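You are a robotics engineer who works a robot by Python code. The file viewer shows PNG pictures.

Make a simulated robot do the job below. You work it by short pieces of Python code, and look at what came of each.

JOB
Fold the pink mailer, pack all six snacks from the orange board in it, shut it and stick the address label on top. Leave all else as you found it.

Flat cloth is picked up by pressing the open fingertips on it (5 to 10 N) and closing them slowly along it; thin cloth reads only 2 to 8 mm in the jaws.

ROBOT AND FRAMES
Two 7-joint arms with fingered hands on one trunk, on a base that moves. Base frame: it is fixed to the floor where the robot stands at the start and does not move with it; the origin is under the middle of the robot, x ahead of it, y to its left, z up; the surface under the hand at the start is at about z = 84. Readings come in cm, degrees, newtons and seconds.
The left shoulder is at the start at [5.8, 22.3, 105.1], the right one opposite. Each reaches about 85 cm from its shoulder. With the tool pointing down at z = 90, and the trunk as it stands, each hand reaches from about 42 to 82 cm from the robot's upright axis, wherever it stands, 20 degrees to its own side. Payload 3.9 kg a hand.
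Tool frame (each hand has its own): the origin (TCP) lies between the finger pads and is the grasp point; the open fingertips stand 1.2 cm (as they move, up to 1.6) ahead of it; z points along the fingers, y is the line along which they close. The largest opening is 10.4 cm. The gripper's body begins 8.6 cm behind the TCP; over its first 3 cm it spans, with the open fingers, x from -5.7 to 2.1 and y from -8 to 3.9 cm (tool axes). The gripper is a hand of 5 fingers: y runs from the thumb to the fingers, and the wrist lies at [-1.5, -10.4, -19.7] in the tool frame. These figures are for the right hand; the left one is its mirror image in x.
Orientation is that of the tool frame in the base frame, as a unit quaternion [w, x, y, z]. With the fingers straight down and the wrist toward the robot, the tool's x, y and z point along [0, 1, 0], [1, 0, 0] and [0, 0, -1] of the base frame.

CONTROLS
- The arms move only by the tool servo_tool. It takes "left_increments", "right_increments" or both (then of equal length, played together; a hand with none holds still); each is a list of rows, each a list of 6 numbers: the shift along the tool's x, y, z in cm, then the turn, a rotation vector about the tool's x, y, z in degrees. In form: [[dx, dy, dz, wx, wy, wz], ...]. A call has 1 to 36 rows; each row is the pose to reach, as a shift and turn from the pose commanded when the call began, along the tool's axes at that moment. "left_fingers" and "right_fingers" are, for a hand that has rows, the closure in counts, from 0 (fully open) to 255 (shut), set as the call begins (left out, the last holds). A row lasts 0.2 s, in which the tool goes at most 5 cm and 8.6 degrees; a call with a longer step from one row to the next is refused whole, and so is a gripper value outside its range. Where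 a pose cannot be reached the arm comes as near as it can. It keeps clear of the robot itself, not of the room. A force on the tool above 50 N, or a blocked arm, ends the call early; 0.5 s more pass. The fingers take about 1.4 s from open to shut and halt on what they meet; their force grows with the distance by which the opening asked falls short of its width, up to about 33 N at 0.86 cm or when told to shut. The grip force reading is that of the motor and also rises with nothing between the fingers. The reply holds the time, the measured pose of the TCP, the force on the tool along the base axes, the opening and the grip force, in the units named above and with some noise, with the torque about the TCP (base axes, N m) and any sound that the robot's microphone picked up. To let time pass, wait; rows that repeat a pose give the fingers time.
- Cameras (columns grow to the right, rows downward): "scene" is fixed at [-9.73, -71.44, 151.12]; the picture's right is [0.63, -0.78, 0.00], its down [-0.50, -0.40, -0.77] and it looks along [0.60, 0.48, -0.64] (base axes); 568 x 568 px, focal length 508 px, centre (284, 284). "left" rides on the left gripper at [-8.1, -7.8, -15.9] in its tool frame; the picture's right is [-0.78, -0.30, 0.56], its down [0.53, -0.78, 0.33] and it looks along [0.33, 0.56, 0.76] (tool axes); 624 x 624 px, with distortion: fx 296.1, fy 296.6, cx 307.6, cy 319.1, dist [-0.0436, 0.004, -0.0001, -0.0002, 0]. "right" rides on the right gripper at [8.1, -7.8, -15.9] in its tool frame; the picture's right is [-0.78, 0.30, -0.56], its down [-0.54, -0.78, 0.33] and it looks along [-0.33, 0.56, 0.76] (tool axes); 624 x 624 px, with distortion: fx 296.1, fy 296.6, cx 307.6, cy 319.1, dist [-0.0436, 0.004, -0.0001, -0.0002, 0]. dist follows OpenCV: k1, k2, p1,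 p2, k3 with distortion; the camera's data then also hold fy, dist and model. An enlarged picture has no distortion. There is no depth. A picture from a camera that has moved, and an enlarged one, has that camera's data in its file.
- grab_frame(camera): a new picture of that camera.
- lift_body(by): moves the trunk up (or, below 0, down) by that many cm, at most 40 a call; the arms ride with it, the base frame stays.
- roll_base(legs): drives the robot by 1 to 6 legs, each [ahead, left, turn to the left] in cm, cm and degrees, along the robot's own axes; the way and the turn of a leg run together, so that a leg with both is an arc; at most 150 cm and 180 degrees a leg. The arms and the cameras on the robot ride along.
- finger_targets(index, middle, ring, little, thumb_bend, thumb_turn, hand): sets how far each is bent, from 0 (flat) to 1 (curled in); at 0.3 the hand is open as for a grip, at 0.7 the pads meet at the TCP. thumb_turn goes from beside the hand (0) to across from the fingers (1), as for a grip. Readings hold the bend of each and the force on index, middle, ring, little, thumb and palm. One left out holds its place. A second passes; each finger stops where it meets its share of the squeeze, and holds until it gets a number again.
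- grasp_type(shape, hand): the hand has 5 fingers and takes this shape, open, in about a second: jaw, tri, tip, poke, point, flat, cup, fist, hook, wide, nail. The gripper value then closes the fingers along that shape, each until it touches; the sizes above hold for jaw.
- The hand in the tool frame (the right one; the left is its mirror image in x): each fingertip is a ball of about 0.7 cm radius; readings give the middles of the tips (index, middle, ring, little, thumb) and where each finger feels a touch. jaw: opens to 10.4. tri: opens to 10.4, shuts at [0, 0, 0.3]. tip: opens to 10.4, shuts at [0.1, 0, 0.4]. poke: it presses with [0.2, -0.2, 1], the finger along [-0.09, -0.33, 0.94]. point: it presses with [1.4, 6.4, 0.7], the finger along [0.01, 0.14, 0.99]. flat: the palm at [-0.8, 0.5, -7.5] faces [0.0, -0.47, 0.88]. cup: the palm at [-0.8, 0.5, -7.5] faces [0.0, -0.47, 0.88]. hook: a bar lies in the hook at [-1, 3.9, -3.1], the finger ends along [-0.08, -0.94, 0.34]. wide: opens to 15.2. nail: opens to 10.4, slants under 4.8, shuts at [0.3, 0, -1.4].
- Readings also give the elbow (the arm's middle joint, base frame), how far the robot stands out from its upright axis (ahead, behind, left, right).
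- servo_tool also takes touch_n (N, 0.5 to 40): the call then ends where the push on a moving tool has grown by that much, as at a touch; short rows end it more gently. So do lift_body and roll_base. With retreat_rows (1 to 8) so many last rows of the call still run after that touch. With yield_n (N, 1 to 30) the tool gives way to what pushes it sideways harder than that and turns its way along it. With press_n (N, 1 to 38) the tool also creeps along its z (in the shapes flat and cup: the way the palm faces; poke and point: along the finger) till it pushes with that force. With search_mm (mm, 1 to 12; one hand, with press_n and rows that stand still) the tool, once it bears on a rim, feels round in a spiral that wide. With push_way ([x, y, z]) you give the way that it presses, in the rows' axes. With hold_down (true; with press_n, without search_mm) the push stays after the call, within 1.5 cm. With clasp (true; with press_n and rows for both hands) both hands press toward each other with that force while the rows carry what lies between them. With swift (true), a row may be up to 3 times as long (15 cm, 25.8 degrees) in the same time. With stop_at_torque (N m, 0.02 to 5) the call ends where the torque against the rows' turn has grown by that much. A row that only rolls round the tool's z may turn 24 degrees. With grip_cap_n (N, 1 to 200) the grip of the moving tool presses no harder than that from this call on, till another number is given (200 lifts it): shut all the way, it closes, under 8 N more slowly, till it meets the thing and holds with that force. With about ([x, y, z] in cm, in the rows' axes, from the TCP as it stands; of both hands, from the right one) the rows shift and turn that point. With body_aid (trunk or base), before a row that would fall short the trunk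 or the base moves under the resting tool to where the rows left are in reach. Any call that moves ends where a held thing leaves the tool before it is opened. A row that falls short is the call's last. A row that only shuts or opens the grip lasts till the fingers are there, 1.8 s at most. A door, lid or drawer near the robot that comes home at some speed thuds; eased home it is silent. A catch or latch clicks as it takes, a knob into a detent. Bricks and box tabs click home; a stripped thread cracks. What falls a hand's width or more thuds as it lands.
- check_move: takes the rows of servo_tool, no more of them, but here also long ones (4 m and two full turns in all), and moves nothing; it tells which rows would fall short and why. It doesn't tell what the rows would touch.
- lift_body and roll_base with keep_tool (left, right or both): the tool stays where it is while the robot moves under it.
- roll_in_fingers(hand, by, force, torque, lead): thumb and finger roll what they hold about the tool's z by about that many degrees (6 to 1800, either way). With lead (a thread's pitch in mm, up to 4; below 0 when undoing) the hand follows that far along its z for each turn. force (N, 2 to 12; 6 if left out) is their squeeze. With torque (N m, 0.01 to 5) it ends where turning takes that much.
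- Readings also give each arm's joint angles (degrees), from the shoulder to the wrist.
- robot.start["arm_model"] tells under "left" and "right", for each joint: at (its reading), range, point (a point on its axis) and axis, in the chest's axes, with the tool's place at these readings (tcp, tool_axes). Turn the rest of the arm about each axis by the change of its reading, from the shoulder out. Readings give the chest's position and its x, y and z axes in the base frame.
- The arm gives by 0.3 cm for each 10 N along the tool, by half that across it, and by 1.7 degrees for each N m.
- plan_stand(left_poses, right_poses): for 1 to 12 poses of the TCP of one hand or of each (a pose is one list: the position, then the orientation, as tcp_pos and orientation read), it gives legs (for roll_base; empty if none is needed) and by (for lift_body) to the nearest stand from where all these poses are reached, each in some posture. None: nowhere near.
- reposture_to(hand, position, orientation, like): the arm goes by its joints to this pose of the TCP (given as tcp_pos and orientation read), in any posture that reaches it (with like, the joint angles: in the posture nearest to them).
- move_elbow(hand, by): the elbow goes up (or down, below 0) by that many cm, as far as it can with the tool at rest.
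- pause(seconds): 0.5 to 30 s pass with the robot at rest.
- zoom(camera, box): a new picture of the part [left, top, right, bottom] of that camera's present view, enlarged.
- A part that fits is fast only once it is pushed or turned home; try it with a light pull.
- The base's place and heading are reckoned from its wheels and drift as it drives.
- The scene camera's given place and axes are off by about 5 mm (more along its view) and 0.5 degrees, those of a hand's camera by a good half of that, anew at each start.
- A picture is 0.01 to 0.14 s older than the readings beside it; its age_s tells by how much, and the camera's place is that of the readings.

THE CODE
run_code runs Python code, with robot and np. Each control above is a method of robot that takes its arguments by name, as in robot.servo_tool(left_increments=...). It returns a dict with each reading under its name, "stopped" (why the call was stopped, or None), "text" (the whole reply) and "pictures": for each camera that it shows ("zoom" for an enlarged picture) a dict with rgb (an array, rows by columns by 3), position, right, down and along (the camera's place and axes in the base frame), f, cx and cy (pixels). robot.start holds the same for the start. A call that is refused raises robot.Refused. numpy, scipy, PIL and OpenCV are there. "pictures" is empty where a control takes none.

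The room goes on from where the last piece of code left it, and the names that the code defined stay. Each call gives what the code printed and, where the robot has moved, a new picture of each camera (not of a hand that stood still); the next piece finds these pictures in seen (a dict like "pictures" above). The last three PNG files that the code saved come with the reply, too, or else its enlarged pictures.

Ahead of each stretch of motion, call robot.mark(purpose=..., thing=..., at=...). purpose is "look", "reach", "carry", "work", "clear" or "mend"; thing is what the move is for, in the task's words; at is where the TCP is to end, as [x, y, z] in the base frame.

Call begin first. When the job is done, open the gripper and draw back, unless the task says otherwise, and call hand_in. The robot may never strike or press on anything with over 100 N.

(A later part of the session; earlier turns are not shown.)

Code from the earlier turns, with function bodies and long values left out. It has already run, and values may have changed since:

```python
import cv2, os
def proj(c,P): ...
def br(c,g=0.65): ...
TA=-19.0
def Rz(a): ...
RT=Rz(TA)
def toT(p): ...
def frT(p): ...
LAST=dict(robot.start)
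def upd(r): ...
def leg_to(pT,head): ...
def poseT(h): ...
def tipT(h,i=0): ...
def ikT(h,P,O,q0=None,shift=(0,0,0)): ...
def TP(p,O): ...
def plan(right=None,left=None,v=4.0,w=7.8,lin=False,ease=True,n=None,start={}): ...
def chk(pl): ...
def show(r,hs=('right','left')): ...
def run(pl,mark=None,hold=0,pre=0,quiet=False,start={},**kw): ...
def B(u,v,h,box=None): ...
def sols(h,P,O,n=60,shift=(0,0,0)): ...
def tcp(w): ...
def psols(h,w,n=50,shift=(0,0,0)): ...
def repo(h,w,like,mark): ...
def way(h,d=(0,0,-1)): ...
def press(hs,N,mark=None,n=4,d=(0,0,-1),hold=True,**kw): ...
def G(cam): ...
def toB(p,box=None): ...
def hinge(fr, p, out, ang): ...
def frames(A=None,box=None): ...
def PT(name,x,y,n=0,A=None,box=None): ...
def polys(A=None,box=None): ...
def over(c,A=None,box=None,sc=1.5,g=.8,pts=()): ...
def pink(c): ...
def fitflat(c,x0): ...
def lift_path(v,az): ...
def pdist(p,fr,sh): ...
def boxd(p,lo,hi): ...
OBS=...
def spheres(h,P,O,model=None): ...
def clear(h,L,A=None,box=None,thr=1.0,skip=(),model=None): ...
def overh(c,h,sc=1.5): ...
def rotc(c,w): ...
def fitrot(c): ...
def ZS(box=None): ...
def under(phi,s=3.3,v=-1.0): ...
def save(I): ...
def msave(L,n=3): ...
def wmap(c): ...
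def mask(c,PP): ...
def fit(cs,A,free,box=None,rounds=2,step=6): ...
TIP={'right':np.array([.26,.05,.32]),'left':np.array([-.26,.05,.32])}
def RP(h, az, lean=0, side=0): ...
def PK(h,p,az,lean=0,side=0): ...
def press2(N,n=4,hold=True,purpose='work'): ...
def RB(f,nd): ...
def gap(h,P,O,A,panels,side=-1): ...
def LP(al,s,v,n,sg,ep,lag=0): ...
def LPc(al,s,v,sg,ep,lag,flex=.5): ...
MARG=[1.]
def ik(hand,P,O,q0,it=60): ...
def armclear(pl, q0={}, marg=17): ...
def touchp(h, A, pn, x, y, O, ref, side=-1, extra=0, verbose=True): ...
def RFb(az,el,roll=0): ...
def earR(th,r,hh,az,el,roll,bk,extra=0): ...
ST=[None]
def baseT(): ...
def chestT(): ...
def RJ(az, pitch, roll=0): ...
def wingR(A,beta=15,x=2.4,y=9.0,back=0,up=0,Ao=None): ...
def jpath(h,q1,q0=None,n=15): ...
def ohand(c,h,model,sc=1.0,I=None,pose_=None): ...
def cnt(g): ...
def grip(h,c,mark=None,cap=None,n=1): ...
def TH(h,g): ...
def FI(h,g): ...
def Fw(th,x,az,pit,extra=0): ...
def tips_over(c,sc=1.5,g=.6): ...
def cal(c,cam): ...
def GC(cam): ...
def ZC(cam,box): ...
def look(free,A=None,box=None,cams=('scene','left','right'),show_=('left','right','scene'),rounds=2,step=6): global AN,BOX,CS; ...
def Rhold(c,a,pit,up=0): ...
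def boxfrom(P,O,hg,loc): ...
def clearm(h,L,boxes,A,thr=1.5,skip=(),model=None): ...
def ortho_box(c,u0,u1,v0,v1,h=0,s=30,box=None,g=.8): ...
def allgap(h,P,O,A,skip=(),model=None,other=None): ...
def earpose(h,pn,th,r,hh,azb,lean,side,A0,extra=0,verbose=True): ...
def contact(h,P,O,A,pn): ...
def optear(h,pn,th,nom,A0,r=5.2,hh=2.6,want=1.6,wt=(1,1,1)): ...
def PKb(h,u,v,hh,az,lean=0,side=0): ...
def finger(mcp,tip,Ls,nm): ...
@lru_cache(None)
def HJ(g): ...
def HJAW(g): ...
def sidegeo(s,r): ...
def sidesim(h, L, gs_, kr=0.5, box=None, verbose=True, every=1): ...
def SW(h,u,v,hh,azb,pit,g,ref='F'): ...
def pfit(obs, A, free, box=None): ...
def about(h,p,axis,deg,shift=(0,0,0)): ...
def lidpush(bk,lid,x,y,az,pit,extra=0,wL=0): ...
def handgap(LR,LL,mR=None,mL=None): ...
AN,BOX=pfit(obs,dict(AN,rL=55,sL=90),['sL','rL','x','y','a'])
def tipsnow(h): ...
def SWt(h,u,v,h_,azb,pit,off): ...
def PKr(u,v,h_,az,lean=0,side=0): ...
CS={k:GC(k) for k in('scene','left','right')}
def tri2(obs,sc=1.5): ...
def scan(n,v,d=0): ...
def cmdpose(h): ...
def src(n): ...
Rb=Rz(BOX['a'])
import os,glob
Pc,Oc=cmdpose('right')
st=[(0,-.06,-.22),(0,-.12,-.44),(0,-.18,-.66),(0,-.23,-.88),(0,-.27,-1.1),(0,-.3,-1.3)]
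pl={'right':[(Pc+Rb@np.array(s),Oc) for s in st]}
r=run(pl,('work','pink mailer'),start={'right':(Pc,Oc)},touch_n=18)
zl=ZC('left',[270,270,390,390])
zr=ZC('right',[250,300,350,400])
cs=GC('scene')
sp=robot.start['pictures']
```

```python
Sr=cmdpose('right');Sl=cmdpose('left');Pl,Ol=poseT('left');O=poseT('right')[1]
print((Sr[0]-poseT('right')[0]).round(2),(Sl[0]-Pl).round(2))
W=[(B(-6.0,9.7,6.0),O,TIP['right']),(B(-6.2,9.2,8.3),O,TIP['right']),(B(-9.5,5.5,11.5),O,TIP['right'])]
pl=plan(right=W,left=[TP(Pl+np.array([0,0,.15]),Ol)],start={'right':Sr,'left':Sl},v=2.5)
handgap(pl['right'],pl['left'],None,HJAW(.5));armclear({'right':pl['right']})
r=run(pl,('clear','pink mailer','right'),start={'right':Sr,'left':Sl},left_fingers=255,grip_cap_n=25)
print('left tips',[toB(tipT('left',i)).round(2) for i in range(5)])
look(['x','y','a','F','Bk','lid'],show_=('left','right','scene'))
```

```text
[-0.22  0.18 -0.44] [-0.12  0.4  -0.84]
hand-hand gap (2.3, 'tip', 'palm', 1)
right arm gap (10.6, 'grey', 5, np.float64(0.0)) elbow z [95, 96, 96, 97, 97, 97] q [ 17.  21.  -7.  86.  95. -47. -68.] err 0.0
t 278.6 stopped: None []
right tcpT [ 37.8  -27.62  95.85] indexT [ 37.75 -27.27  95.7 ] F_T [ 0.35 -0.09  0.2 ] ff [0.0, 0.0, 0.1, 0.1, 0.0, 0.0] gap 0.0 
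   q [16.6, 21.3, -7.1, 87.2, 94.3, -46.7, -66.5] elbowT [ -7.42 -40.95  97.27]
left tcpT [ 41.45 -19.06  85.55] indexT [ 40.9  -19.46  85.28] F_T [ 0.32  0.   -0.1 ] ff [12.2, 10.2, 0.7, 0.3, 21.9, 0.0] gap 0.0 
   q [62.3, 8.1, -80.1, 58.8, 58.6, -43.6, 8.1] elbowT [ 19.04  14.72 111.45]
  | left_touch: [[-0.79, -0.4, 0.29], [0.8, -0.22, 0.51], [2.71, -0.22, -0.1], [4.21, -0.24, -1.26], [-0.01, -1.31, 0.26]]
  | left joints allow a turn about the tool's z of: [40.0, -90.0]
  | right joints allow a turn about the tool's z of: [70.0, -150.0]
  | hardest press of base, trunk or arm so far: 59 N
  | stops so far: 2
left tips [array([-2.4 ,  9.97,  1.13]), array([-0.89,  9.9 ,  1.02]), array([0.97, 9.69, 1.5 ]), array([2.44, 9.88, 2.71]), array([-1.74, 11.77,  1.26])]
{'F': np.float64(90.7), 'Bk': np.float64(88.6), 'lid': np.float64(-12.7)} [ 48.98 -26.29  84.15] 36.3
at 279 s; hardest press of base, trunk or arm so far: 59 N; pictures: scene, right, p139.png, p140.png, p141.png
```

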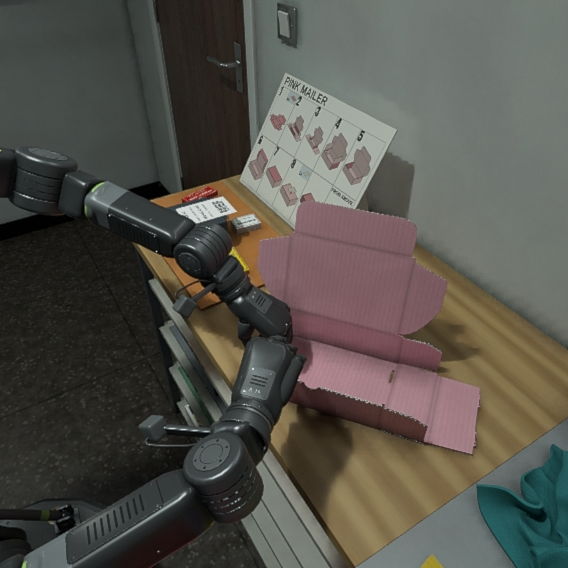

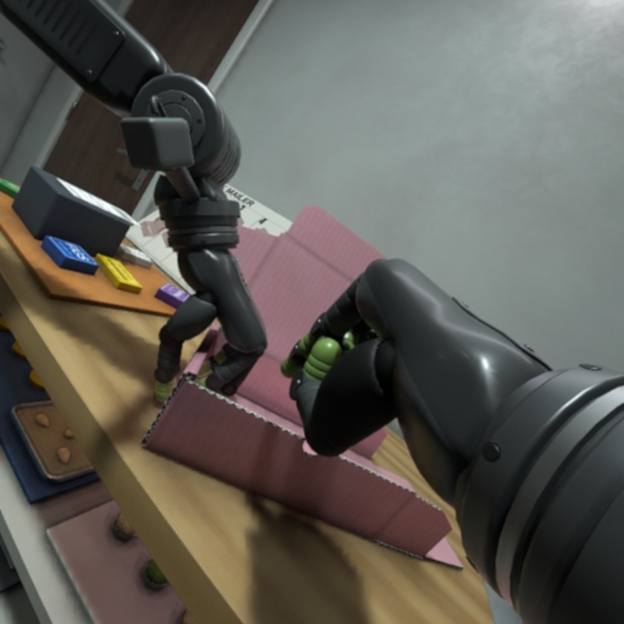

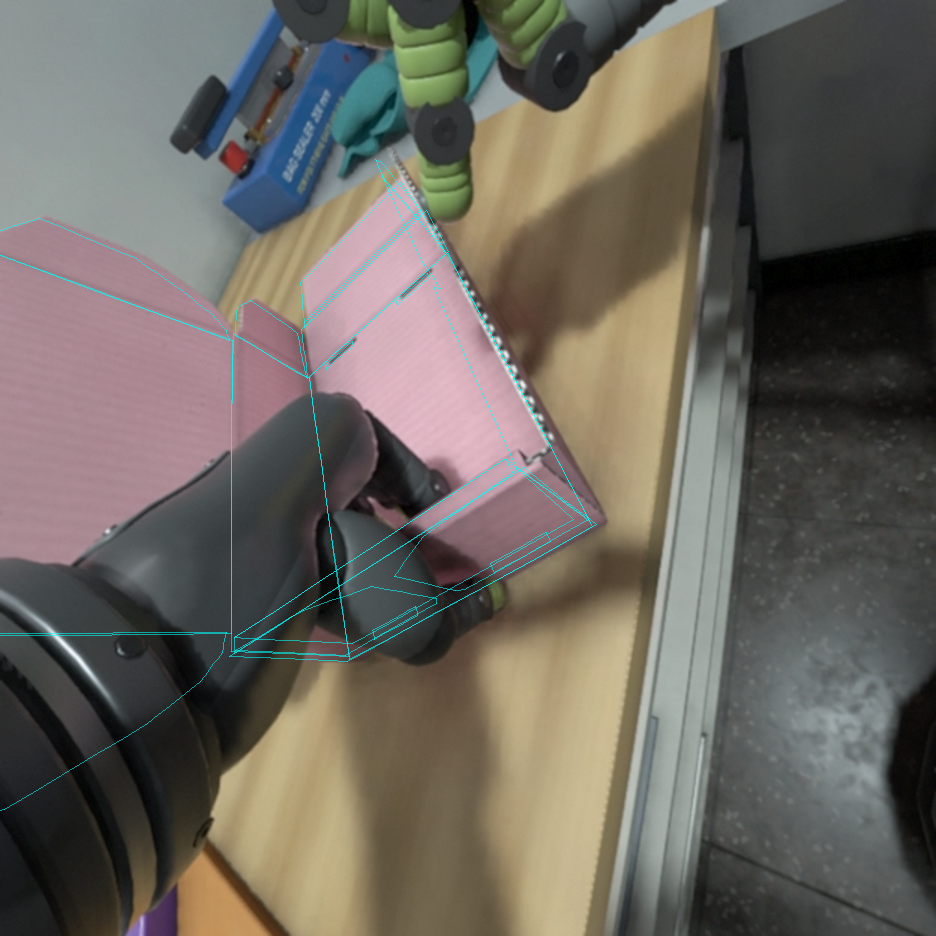

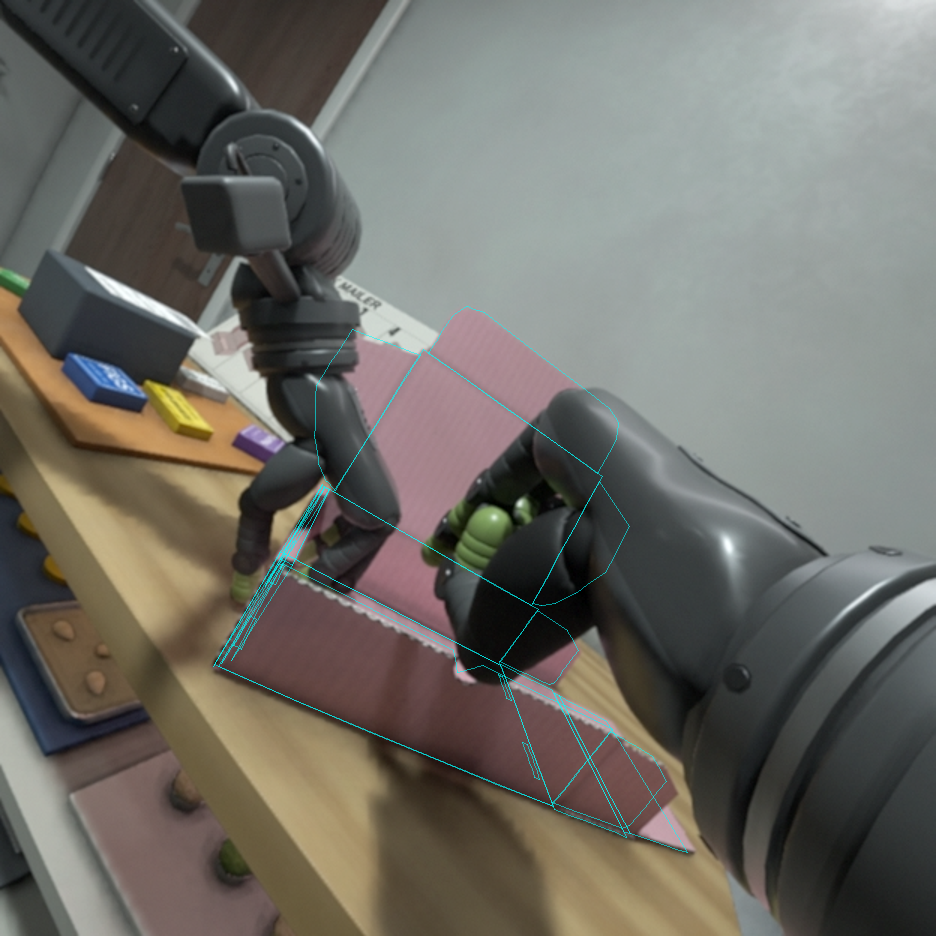

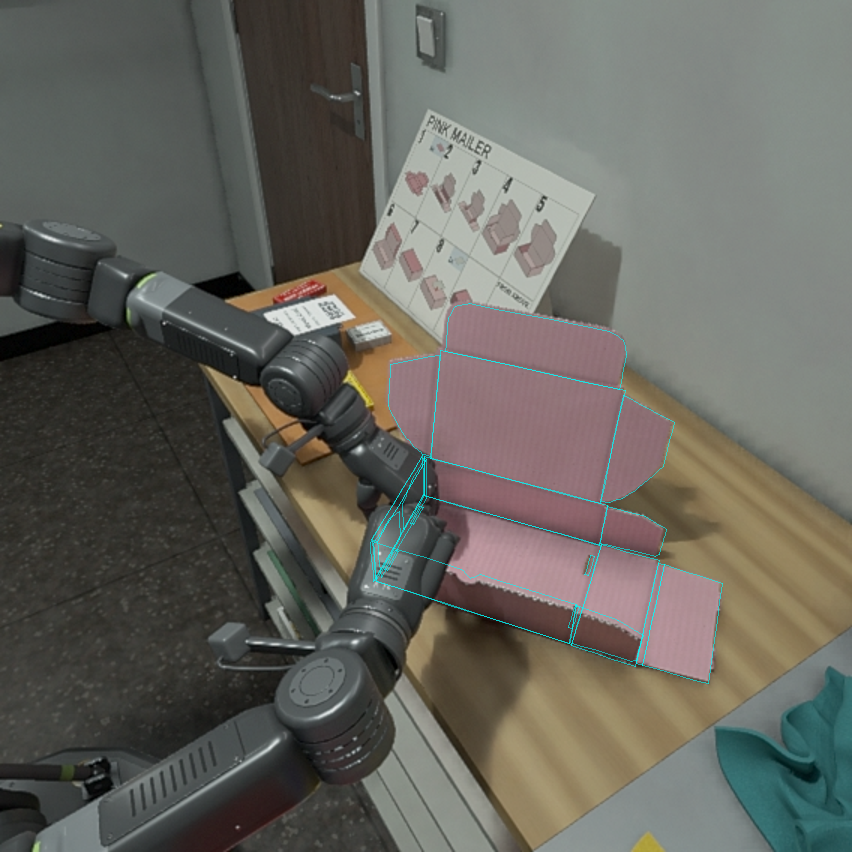

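```python
AN.update(F=84,Bk=88.6,lid=-12.5);BOX={'c':np.array([48.8,-26.2,84.15]),'a':36.0}
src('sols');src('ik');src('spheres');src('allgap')
BOX0=dict(BOX)
def test(stand,cb,ab):
    global BOX
    ST[0]=stand;BOX={'c':np.array([cb[0],cb[1],84.15]),'a':ab};MARG[0]=10
    print('stand',stand,'corner',B(-6.55,-24.5,0).round(1),B(6.55,-24.5,0).round(1),'FL',B(-7.3,11.3,0).round(1))
    q=None
    for nm,w in [('earB0',PKb('right',9,-16,2.4,80,22)),('earB1',PKb('right',4,-7,2.4,46,29)),('earF0',PKb('right',-9,-16,3.8,72,8)),('earF1',PKb('right',-4,-7,3.8,105,20)),
        ('low',SW('right',-4.6,22.3,-1.5,-62,20,5)),('s1',SW('right',-3.8,20.1,6.5,-76,22,5)),('s2',SW('right',-1.5,12.2,4.6,-90,33,4,'T')),('s3',SW('right',-1.5,12.2,4,-90,60,4,'T')),('s4',SW('right',-1.5,12.2,3.2,-90,90,4,'T'))]:
        q,e,el,wr=ikT('right',*tcp(w),q);print('  R',nm,q.round(0),'err %.1f'%e,el.round(0),wr.round(0))
    q=None
    for nm,w in [('hold',TP(B(-7.3,4,1.5),RJ(ab,90))),('hold75',TP(B(-7.3,4,1.5),RJ(ab,75))),('press',PKb('left',-5.9,-10.8,7.2,-4,29))]:
        q,e,el,wr=ikT('left',*tcp(w),q);print('  L',nm,q.round(0),'err %.1f'%e,el.round(0),wr.round(0))
    ST[0]=None;BOX=dict(BOX0);MARG[0]=1.
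test((-6,5,-8,0),(53.3,-15),-55)
test((-6,5,-15,0),(52,-15),-48)
print([ (j['range']) for j in robot.start['arm_model']['left']['joints']] if 'joints' in robot.start['arm_model']['left'] else robot.start['arm_model']['left'])
```

```text
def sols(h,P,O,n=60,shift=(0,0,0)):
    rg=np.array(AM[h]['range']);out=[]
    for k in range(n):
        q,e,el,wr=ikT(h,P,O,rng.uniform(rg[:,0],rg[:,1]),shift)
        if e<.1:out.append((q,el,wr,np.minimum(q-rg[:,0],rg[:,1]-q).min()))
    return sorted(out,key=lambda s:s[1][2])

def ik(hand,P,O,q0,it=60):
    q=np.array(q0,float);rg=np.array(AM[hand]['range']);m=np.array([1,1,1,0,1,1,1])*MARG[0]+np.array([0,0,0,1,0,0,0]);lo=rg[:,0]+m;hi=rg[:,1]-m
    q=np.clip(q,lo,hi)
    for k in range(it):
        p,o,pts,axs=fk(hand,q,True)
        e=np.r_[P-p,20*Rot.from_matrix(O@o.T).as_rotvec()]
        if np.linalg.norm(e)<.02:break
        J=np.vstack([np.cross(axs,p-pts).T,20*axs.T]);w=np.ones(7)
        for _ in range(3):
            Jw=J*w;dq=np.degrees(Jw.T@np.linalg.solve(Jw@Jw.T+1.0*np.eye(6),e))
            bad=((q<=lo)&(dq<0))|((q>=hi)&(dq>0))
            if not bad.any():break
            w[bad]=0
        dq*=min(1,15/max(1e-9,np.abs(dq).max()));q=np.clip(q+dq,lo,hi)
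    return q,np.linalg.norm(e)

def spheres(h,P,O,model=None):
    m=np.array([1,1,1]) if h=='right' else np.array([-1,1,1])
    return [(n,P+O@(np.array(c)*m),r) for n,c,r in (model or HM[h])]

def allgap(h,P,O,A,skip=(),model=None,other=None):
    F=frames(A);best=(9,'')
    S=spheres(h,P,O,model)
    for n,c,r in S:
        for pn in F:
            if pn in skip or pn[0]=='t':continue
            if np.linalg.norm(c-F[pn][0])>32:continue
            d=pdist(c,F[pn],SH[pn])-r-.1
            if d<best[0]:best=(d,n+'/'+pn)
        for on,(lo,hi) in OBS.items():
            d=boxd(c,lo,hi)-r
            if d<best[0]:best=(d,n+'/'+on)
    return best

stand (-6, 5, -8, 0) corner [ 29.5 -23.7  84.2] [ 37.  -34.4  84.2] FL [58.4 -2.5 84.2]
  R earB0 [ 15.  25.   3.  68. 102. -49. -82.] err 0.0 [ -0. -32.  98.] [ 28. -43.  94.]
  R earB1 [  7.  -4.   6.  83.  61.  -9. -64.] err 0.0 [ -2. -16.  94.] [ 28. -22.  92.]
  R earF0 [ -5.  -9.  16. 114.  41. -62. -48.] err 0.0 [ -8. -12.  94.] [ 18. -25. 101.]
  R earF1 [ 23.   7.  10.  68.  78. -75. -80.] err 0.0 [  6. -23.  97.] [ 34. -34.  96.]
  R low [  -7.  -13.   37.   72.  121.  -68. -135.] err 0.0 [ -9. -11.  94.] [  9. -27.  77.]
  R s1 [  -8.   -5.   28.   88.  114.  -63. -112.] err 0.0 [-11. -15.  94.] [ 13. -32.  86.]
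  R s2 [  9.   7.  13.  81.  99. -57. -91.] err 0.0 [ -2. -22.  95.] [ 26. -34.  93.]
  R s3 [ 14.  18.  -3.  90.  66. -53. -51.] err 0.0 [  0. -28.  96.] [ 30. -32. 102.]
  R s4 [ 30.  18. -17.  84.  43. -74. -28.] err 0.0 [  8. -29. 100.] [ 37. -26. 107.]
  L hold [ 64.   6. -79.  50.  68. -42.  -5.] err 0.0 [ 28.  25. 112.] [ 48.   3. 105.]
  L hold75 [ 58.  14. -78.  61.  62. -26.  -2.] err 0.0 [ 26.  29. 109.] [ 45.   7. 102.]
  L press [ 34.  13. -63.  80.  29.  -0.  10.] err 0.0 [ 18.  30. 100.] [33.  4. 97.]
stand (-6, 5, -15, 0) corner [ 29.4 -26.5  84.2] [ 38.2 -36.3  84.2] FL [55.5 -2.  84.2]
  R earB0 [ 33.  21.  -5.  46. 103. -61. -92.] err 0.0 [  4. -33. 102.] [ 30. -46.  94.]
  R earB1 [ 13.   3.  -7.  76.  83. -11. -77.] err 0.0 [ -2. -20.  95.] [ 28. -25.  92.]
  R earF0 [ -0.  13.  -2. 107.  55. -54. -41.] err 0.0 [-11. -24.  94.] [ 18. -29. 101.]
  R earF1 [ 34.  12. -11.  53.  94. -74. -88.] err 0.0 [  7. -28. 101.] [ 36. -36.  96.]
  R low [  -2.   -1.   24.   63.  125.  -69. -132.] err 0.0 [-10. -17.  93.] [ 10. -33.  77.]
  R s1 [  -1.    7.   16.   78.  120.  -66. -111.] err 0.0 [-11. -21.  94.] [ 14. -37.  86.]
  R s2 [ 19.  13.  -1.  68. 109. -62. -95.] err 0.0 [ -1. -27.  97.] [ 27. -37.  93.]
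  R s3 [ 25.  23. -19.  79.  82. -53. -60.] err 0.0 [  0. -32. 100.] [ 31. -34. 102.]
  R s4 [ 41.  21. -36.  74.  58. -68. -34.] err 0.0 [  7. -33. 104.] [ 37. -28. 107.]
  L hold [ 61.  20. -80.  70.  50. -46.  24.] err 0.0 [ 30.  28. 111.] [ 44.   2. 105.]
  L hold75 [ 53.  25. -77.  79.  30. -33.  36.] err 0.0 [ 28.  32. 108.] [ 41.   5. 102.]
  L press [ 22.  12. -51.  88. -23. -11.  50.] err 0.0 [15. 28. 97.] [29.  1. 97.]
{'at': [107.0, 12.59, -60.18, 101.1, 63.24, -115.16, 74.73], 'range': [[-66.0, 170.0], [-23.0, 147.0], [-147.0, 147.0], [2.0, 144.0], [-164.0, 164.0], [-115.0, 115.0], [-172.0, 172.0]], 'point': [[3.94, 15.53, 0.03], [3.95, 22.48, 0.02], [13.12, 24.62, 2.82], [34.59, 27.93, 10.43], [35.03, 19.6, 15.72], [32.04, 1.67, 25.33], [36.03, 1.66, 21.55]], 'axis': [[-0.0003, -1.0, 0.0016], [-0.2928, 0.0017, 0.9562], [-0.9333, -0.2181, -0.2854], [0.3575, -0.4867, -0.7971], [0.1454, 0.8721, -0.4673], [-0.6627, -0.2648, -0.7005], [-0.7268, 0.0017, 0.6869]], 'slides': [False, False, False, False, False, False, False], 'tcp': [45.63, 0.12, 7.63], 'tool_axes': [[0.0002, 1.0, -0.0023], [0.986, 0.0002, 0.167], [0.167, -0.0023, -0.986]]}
at 279 s; hardest press of base, trunk or arm so far: 59 N; pictures: none, as the robot has not moved
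```

```python
P0,O0=poseT('left');GL=(toB(P0),Rz(BOX['a']).T@O0)   # left TCP in the box
leg=leg_to([-5,4],TA-10);print(leg)
p,th=baseT();Pn=np.array([-5,4,0])+Rz(-2)@(P0-p)
robot.mark(purpose='carry',thing='pink mailer',at=[round(float(x),1) for x in frT(Pn)])
r=upd(robot.roll_base(legs=[leg]));show(r);print(baseT())
def boxL(h='left',G=None):
    G=G or GL;P,O=poseT(h);R=O@G[1].T;a=np.degrees(np.arctan2(R[1,0],R[0,0]));c=P-Rz(a)@G[0];c[2]=84.15;return {'c':c,'a':a}
BOX=boxL();print(BOX)
look(['x','y','a'],show_=('scene',))
```

```text
[7.5282461450615825, 11.285538455122174, -2.0]
t 280.6 stopped: None []
right tcpT [ 45.93 -19.41  95.78] indexT [ 45.89 -19.06  95.63] F_T [ 0.07 -0.19  0.  ] ff [0.0, 0.0, 0.0, 0.0, 0.1, 0.1] gap 0.0 
   q [16.5, 21.3, -7.1, 87.2, 94.4, -46.7, -66.5] elbowT [  0.39 -31.17  97.18]
left tcpT [ 49.94 -11.    85.58] indexT [ 49.44 -11.39  85.27] F_T [-0.22  0.03  1.2 ] ff [13.8, 8.6, 0.5, 0.0, 22.6, 0.0] gap 0.0 
   q [62.3, 8.3, -80.0, 59.0, 58.8, -43.6, 7.9] elbowT [ 29.08  23.58 111.14]
  | left_touch: [[-0.61, -0.27, 0.31], [1.11, -0.39, 0.4], [2.69, -0.39, -0.11], -, [-0.02, -1.25, 0.11]]
  | hardest press of base, trunk or arm so far: 59 N
  | stops so far: 2
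(array([-5.11,  4.45,  0.  ]), -10.100000000000001)
{'c': array([ 57.  , -18.43,  84.15]), 'a': np.float64(33.69959872004065)}
{} [ 57.32 -18.3   84.15] 34.5
at 281 s; hardest press of base, trunk or arm so far: 59 N; pictures: scene, right, left, p142.png
```

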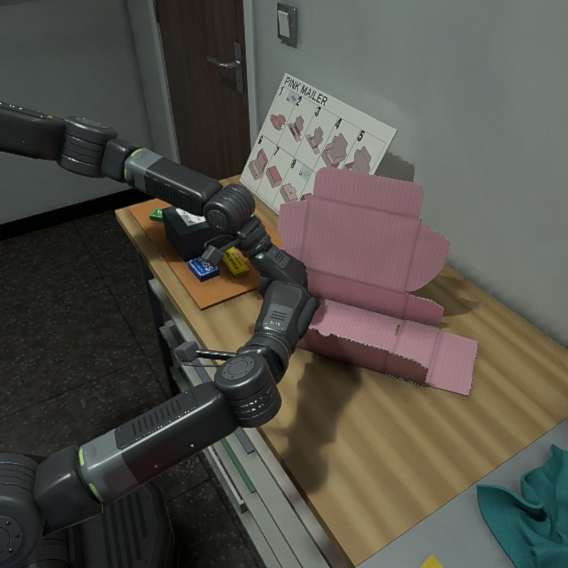

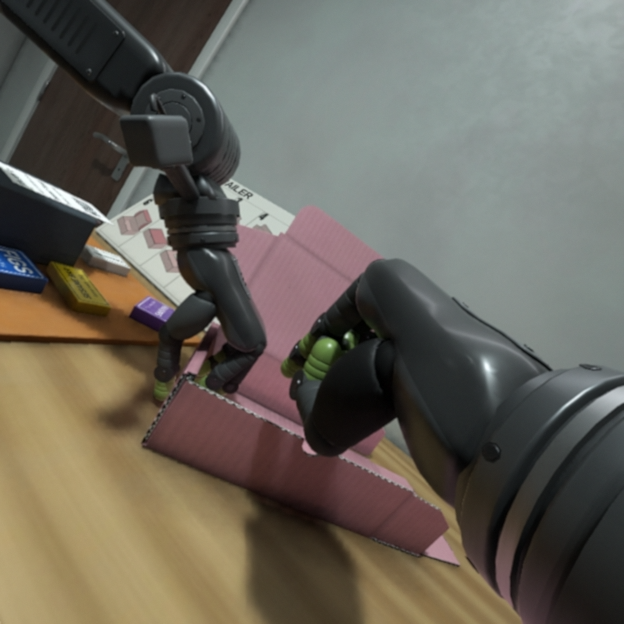

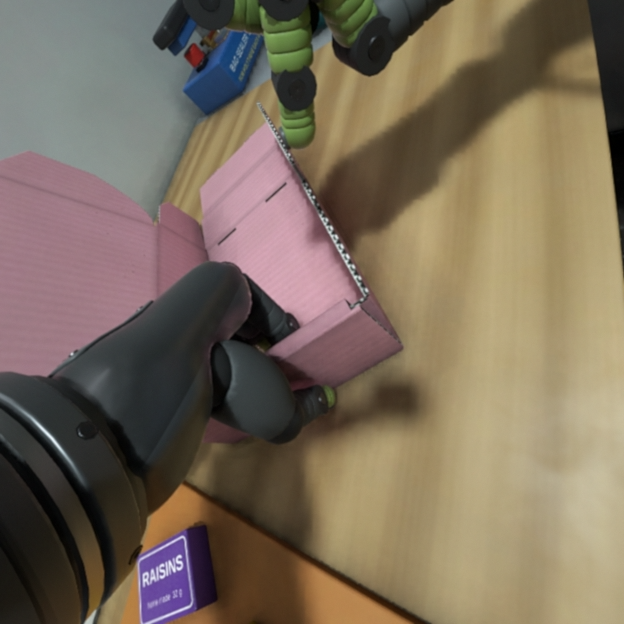

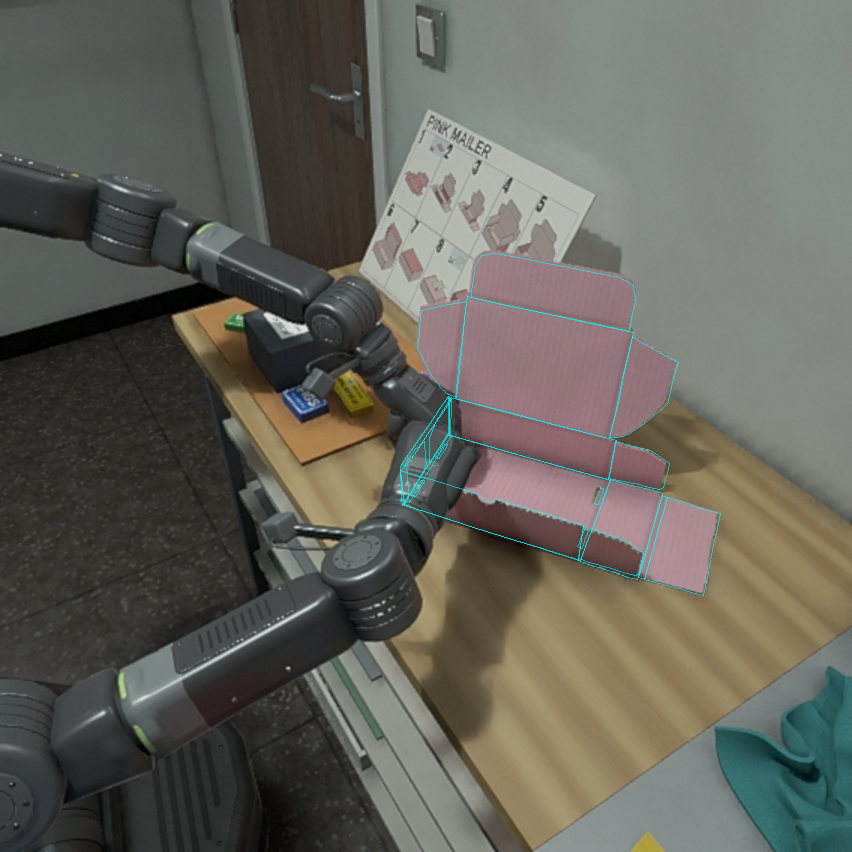

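```python
def carryL(c,a,h='left',G=None,dz=0):
    G=G or GL;b={'c':np.array([c[0],c[1],84.15]),'a':a};return TP(B(*G[0],b)+np.array([0,0,dz]),Rz(a)@G[1])
P0,O0=poseT('left');GL=(toB(P0),Rz(BOX['a']).T@O0)
wait=PK('right',np.array([38.,-37,99]),25,22)
for a in(-10,-20):
    pl=plan(left=[carryL((48.5,-18),a)],right=[wait],v=3,w=6)
    chk(pl);armclear(pl)
handgap(pl['right'],pl['left'],None,HJAW(.5))
clear('left',pl['left'],AN,{'c':np.array([200.,0,84]),'a':0},2.5,model=HJAW(.5))
```

```text
9 rows: every row is in reach
right arm gap (12.9, 'table', 0, np.float64(1.0)) elbow z [97, 97, 98, 98, 99, 99, 100, 100, 101] q [  4.  39.  11.  94. 101. -51. -59.] err 0.0
left arm gap (9.8, 'disp', 5, np.float64(0.6000000000000001)) elbow z [111, 111, 111, 111, 111, 111, 111, 111, 111] q [ 63.   5. -72.  41.  95. -61. -67.] err 0.0
11 rows: left hand would fall short: row 11 (row 11: joint 4 at its end (1 is at the shoulder); short by 0.2 cm and 3.0 degrees; the last pose is in reach with the trunk moved by -15.0 cm; with body_aid the robot looks for a place from which the rows are in reach)
right arm gap (12.8, 'table', 0, np.float64(1.0)) elbow z [97, 97, 97, 98, 98, 99, 99, 100, 100, 100, 101] q [  4.  39.  11.  94. 101. -52. -59.] err 0.0
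left arm gap (8.0, 'sign', 10, np.float64(1.0)) elbow z [111, 111, 111, 111, 111, 111, 112, 112, 113, 115, 115] q [ 70.  -6. -90.  15. 122. -67. -92.] err 0.5
hand-hand gap (7.2, 'tip', 'imcp', 0)
left clear<2.5: {'itip/table': (0.5, 0), 'mtip/table': (0.5, 10), 'ttip/table': (0.6, 10), 'rtip/table': (0.9, 10), 'mdip/table': (1.0, 0), 'td/table': (1.6, 0), 'rdip/table': (1.7, 0), 'idip/table': (1.8, 10), 'ltip/table': (2.1, 0), 'mmid/table': (2.2, 10)}
at 281 s; hardest press of base, trunk or arm so far: 59 N; pictures: scene
```

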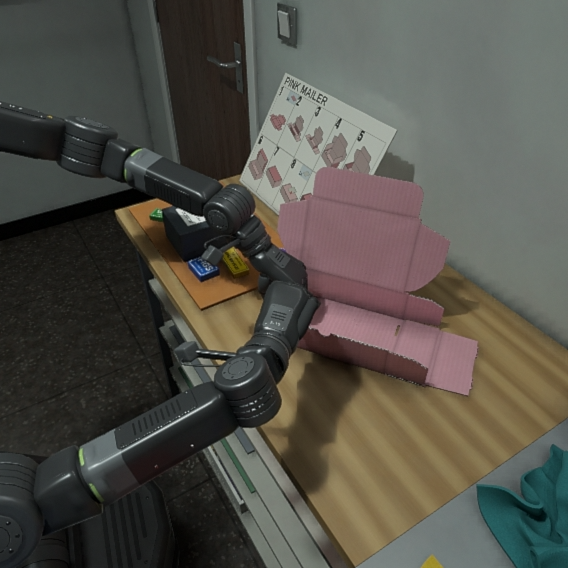

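```python
pl=plan(left=[carryL((48.5,-18),-10)],right=[wait],v=3,w=5.5)
r=run(pl,('carry','pink mailer','left'))
BOX=boxL();print(BOX)
look(['x','y','a'],show_=('scene','left'),rounds=3,step=10)
```

```text
t 283.0 stopped: None []
right tcpT [ 37.95 -37.41  99.16] indexT [ 37.96 -37.07  99.  ] F_T [-0.29  0.53  0.  ] ff [0.0, 0.1, 0.0, 0.0, 0.0, 0.0] gap 0.0 
   q [4.3, 38.2, 11.8, 93.9, 100.5, -51.9, -58.6] elbowT [ -8.14 -38.97 100.95]
left tcpT [48.5  -7.69 85.56] indexT [47.97 -7.67 85.24] F_T [-0.1   0.92 -0.6 ] ff [15.0, 7.3, 0.0, 0.1, 22.5, 0.1] gap 0.0 
   q [62.4, 4.9, -69.2, 40.5, 93.7, -62.2, -67.9] elbowT [ 28.87  22.12 111.59]
  | left_touch: [[-0.59, -0.34, 0.41], [1.06, -0.5, 0.32], -, -, [0.01, -1.37, 0.2]]
  | left joints allow a turn about the tool's z of: [10.0, -150.0]
  | right joints allow a turn about the tool's z of: [140.0, -140.0]
  | hardest press of base, trunk or arm so far: 59 N
  | stops so far: 2
{'c': array([ 48.65, -18.07,  84.15]), 'a': np.float64(-9.967750554111312)}
{} [ 50.11 -18.32  84.15] -0.6
at 283 s; hardest press of base, trunk or arm so far: 59 N; pictures: scene, right, left, p143.png, p144.png
```

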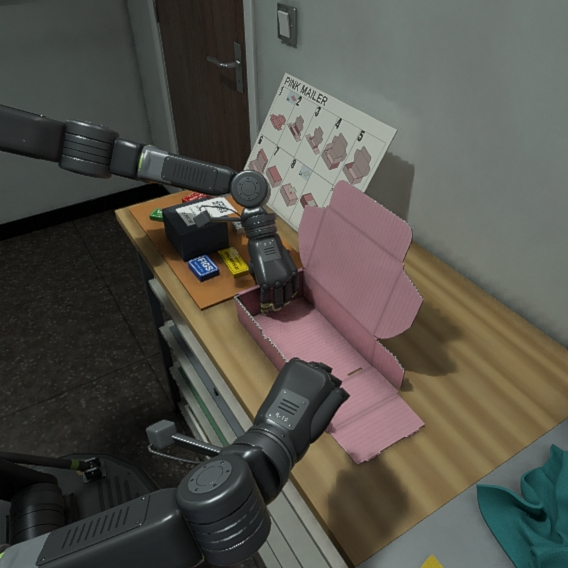

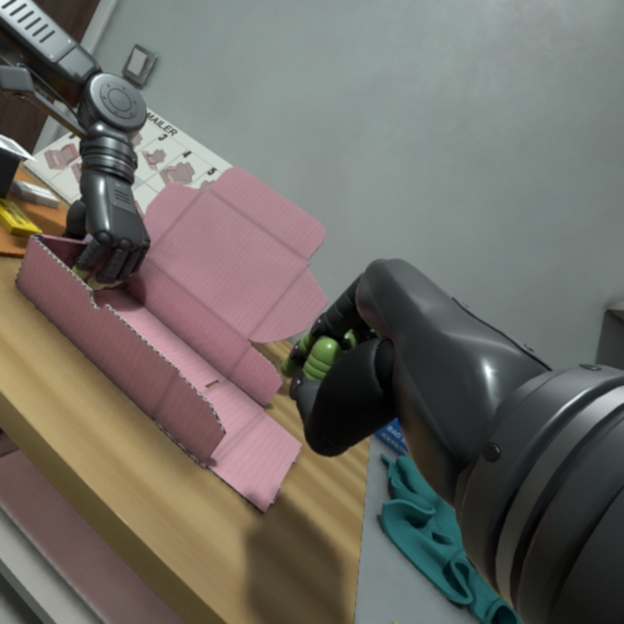

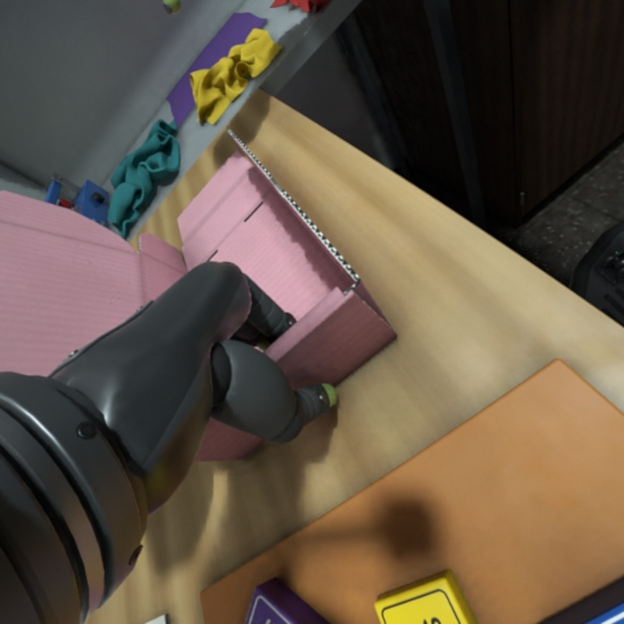

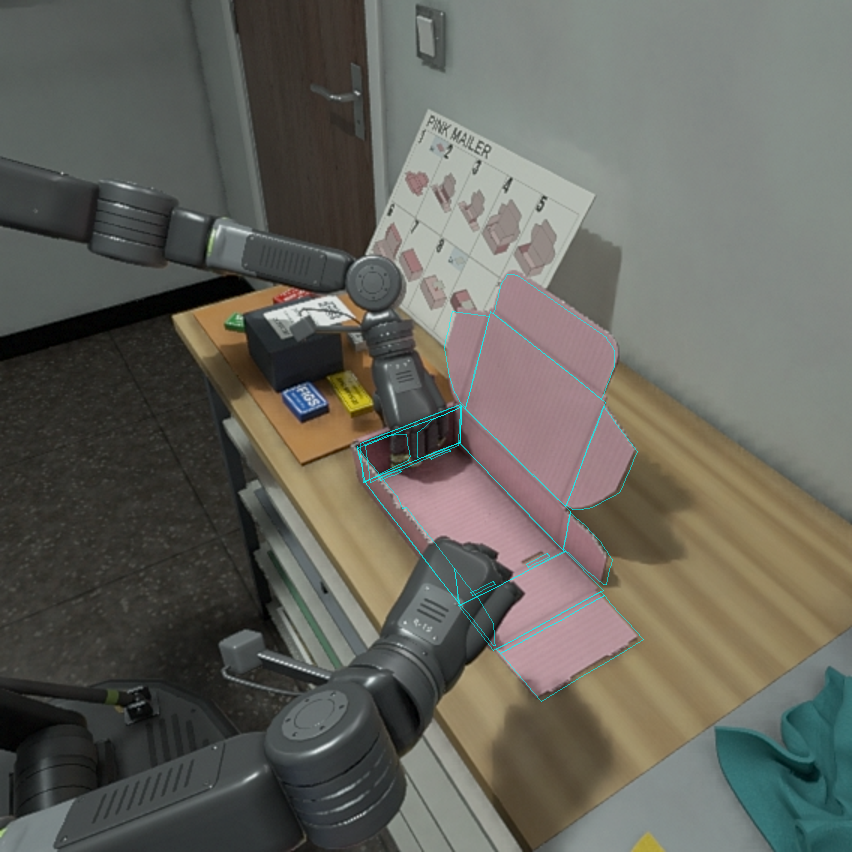

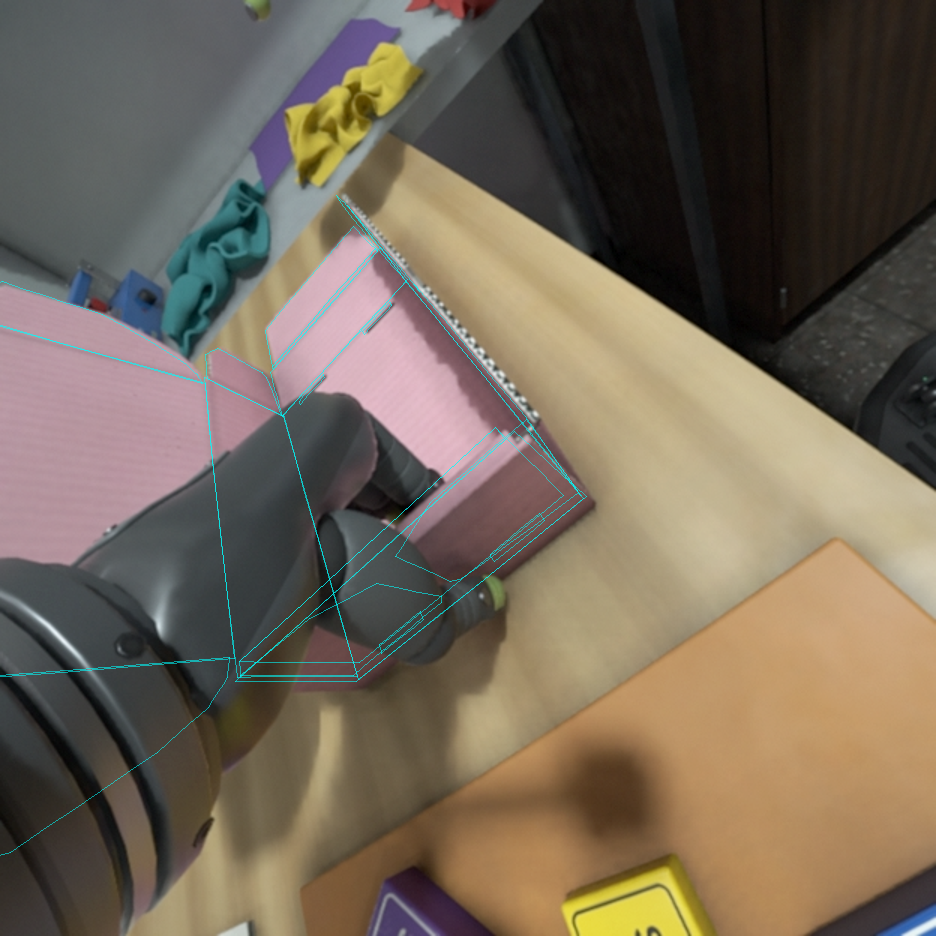

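```python
def rayT(c,uv):
    u,v=uv
    if c.get('dist') is not None and np.any(c['dist']):
        x,y=cv2.undistortPoints(np.array([[[u,v]]],float),np.array([[c['f'],0,c['cx']],[0,c.get('fy',c['f']),c['cy']],[0,0,1]]),np.array(c['dist']))[0,0]
    else:x,y=(u-c['cx'])/c['f'],(v-c['cy'])/c.get('fy',c['f'])
    d=np.array(c['along'])+x*np.array(c['right'])+y*np.array(c['down']);return toT(c['position']),RT.T@d
def onz(c,uv,z):
    o,d=rayT(c,uv);return o+d*(z-o[2])/d[2]
cl=CS['left'];KEEP={'l1':cl,'r1':CS['right'],'s1':CS['scene']}
for uv in[(520,222),(622,140),(478,225)]:print('floor',uv,onz(cl,uv,0).round(0))
for uv in[(262,88),(350,5),(622,322),(558,360),(203,592)]:print('top',uv,onz(cl,uv,84).round(1))
for uv in[(510,2),(430,2),(622,2)]:print('z84',uv,onz(cl,uv,84).round(0),onz(cl,uv,60).round(0))
save(br(ZC('left',[312,0,624,312]),.4))
```

```text
floor (520, 222) [ -8. -49.   0.]
floor (622, 140) [-45. -48.   0.]
floor (478, 225) [  0. -59.   0.]
top (262, 88) [ 34.3 -51.1  84. ]
top (350, 5) [ 19.5 -46.7  84. ]
top (622, 322) [34.9 -0.3 84. ]
top (558, 360) [37.9 -0.6 84. ]
top (203, 592) [64.2 -0.8 84. ]
z84 (510, 2) [ 19. -23.  84.] [-13. -56.  60.]
z84 (430, 2) [ 19. -32.  84.] [-13. -78.  60.]
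z84 (622, 2) [ 18. -14.  84.] [-14. -36.  60.]
at 283 s; hardest press of base, trunk or arm so far: 59 N; pictures: p145.png
```

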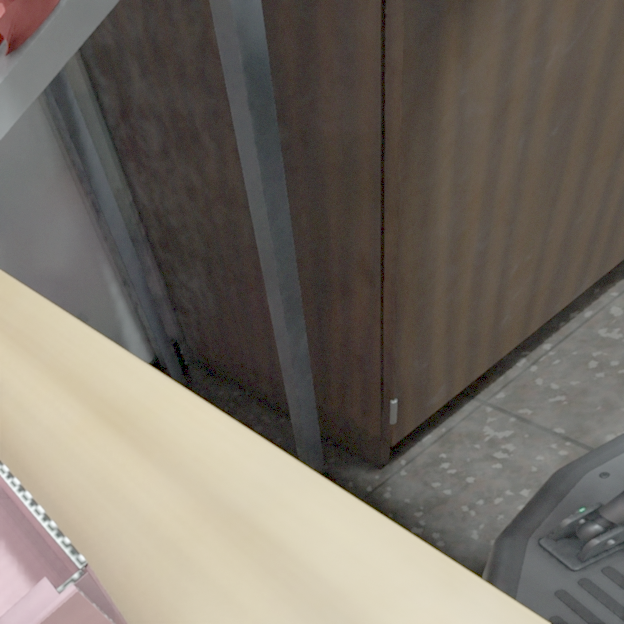

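```python
OBS['cabinet']=([-80,-100,0],[-7,-46,93])
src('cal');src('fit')
b1=fit([CS['left'],CS['right']],AN,['x','y','a'],BOX,2,5)[1]
b2=fit([CS['scene']],AN,['x','y','a'],BOX,2,5)[1]
b3=fit([CS['right']],AN,['x','y','a'],BOX,2,5)[1]
save(over(CS['right'],AN,b1,1.5))
zs=ZC('scene',[180,270,300,390]);save(br(zs));zl=ZC('left',[340,250,600,510]);save(br(zl))
```

```text
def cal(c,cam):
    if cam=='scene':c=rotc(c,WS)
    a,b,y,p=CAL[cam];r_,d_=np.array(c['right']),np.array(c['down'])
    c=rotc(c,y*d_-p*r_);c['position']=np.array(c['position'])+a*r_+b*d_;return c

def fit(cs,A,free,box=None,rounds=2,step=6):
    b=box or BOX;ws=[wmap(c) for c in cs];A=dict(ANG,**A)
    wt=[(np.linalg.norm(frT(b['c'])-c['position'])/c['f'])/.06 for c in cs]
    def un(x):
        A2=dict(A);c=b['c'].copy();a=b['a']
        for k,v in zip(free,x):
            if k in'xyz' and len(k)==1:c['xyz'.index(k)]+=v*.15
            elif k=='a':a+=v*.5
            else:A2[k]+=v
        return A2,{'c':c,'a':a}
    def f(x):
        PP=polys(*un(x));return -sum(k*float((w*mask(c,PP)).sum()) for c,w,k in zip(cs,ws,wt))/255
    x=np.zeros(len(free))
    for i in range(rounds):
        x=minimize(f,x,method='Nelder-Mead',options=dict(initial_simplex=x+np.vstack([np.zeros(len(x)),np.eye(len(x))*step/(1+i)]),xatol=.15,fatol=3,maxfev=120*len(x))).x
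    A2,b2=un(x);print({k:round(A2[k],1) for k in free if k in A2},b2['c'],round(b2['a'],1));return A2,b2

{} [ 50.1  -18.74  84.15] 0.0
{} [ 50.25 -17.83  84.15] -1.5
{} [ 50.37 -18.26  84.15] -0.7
at 283 s; hardest press of base, trunk or arm so far: 59 N; pictures: p146.png, p147.png, p148.png
```

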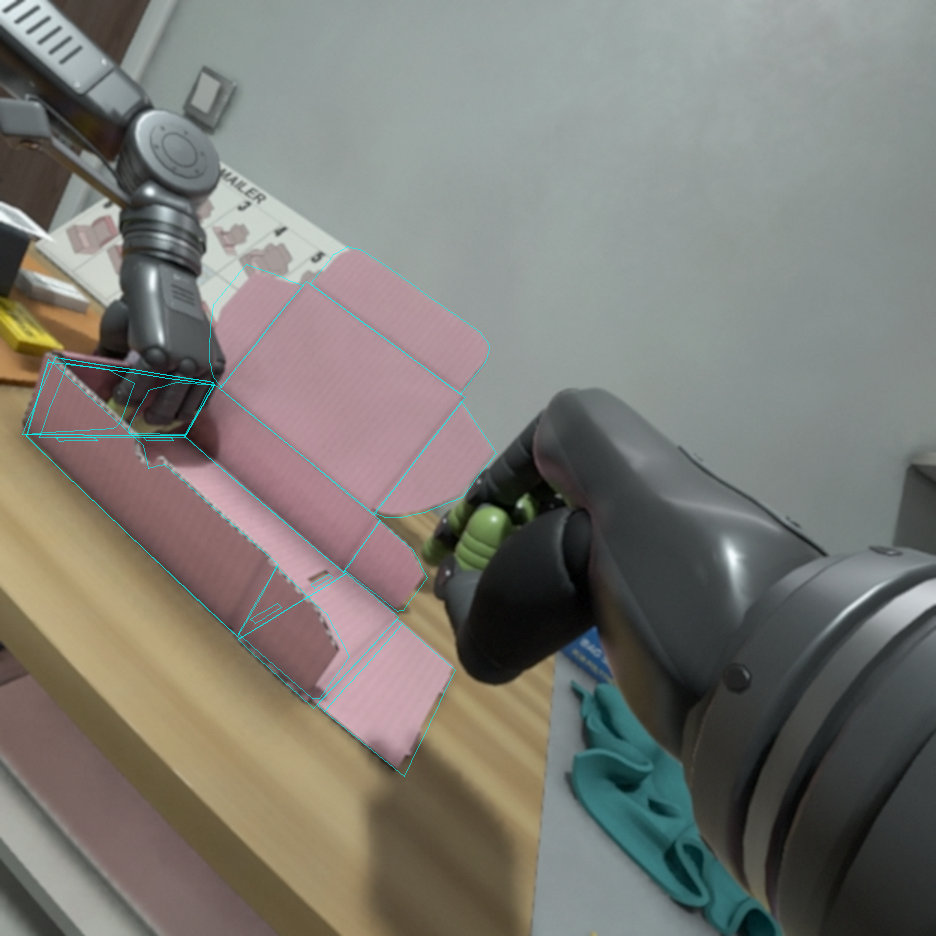

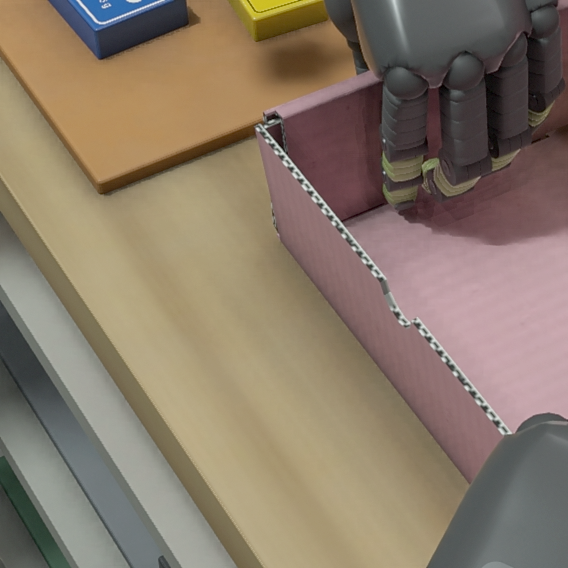

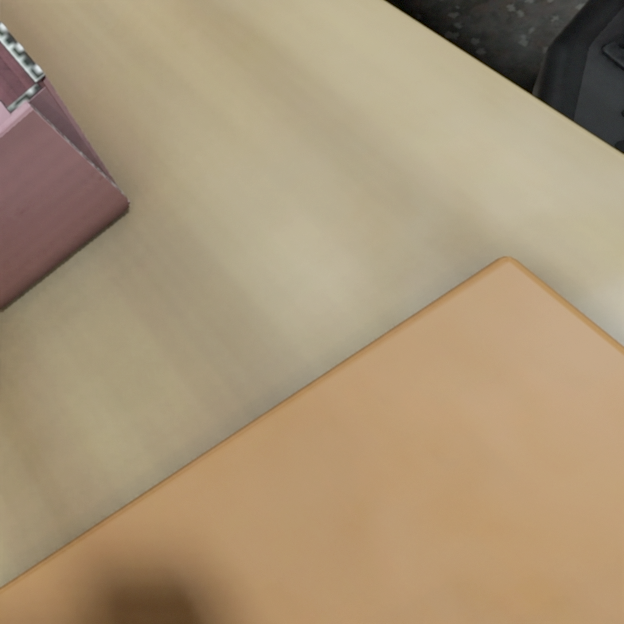

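```python
print(onz(zs,(103,184),84.7).round(2),onz(zl,(506,257),84.7).round(2))
print(onz(zs,(250,126),84.7).round(2),onz(zs,(2,52),84.7).round(2),onz(zl,(2,586),84.7).round(2),onz(zl,(622,350),84.7).round(2))
print('wall top corner',onz(zs,(257,126),90.55).round(2),onz(zl,(45,78),90.55).round(2))
print('wall bottom corner',onz(zs,(278,235),84.1).round(2),onz(zl,(129,208),84.1).round(2),onz(zl,(2,308),84.1).round(2))
print(toB(tipT('left',4),b1).round(2),toB(tipT('left',0),b1).round(2))
```

```text
[37.72 -0.35 84.7 ] [38.   -0.53 84.7 ]
[44.44 -0.38 84.7 ] [37.52  9.78 84.7 ] [51.05 -0.72 84.7 ] [38.    1.62 84.7 ]
wall top corner [42.04 -6.67 90.55] [42.17 -6.88 90.55]
wall bottom corner [42.64 -6.26 84.1 ] [42.95 -6.54 84.1 ] [47.57 -6.61 84.1 ]
[-1.48 12.79  1.15] [-2.13 11.06  1.09]
at 283 s; hardest press of base, trunk or arm so far: 59 N; pictures: none, as the robot has not moved
```

```python
DR=np.array([.25,-.2,0])
_cal=cal
def cal(c,cam):
    c=_cal(c,cam)
    if cam=='scene':c['position']=np.array(c['position'])+frT(DR)
    return c
BOX={'c':np.array([50.35,-18.0,84.15]),'a':-0.9};AN.update(F=83)
P0,O0=poseT('left');a=BOX['a']
W=[TP(P0+np.array([0,0,3.5]),O0),TP(B(-2.2,10.0,8.3),RJ(-92,90)),TP(B(-5,7,10.2),RJ(-50,90)),TP(B(-7.4,3.8,8.3),RJ(a-6,90)),TP(B(-7.2,3.5,4.5),RJ(a,90)),TP(B(-6.95,3.5,1.5),RJ(a,90))]
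pl=plan(left=W,v=3.5,w=8)
chk(pl);clear('left',pl['left'],AN,BOX,1.0,model=HJAW(3.2));armclear(pl);handgap([poseT('right')],pl['left'],None,HJAW(3.2))
```

```text
17 rows: every row is in reach
left clear<1: {'mtip/floor': (0.3, 16), 'itip/floor': (0.4, 16), 'itip/table': (0.6, 16), 'mtip/table': (0.6, 16), 'ttip/sL': (0.7, 1), 'rtip/floor': (0.7, 16), 'ttip/table': (0.7, 16), 'ttip/eFL': (1.0, 0), 'mdip/floor': (1.0, 16), 'rtip/table': (1.0, 16)}
left arm gap (10.7, 'sign', 0, np.float64(1.0)) elbow z [112, 113, 113, 114, 114, 114, 114, 114, 113, 113, 112, 112, 112, 111, 110, 109, 109] q [ 58.  -4. -83.  66.  20. -80.  85.] err 0.0
hand-hand gap (11.4, 'dip', 'cam', 16)
at 283 s; hardest press of base, trunk or arm so far: 59 N; pictures: scene
```

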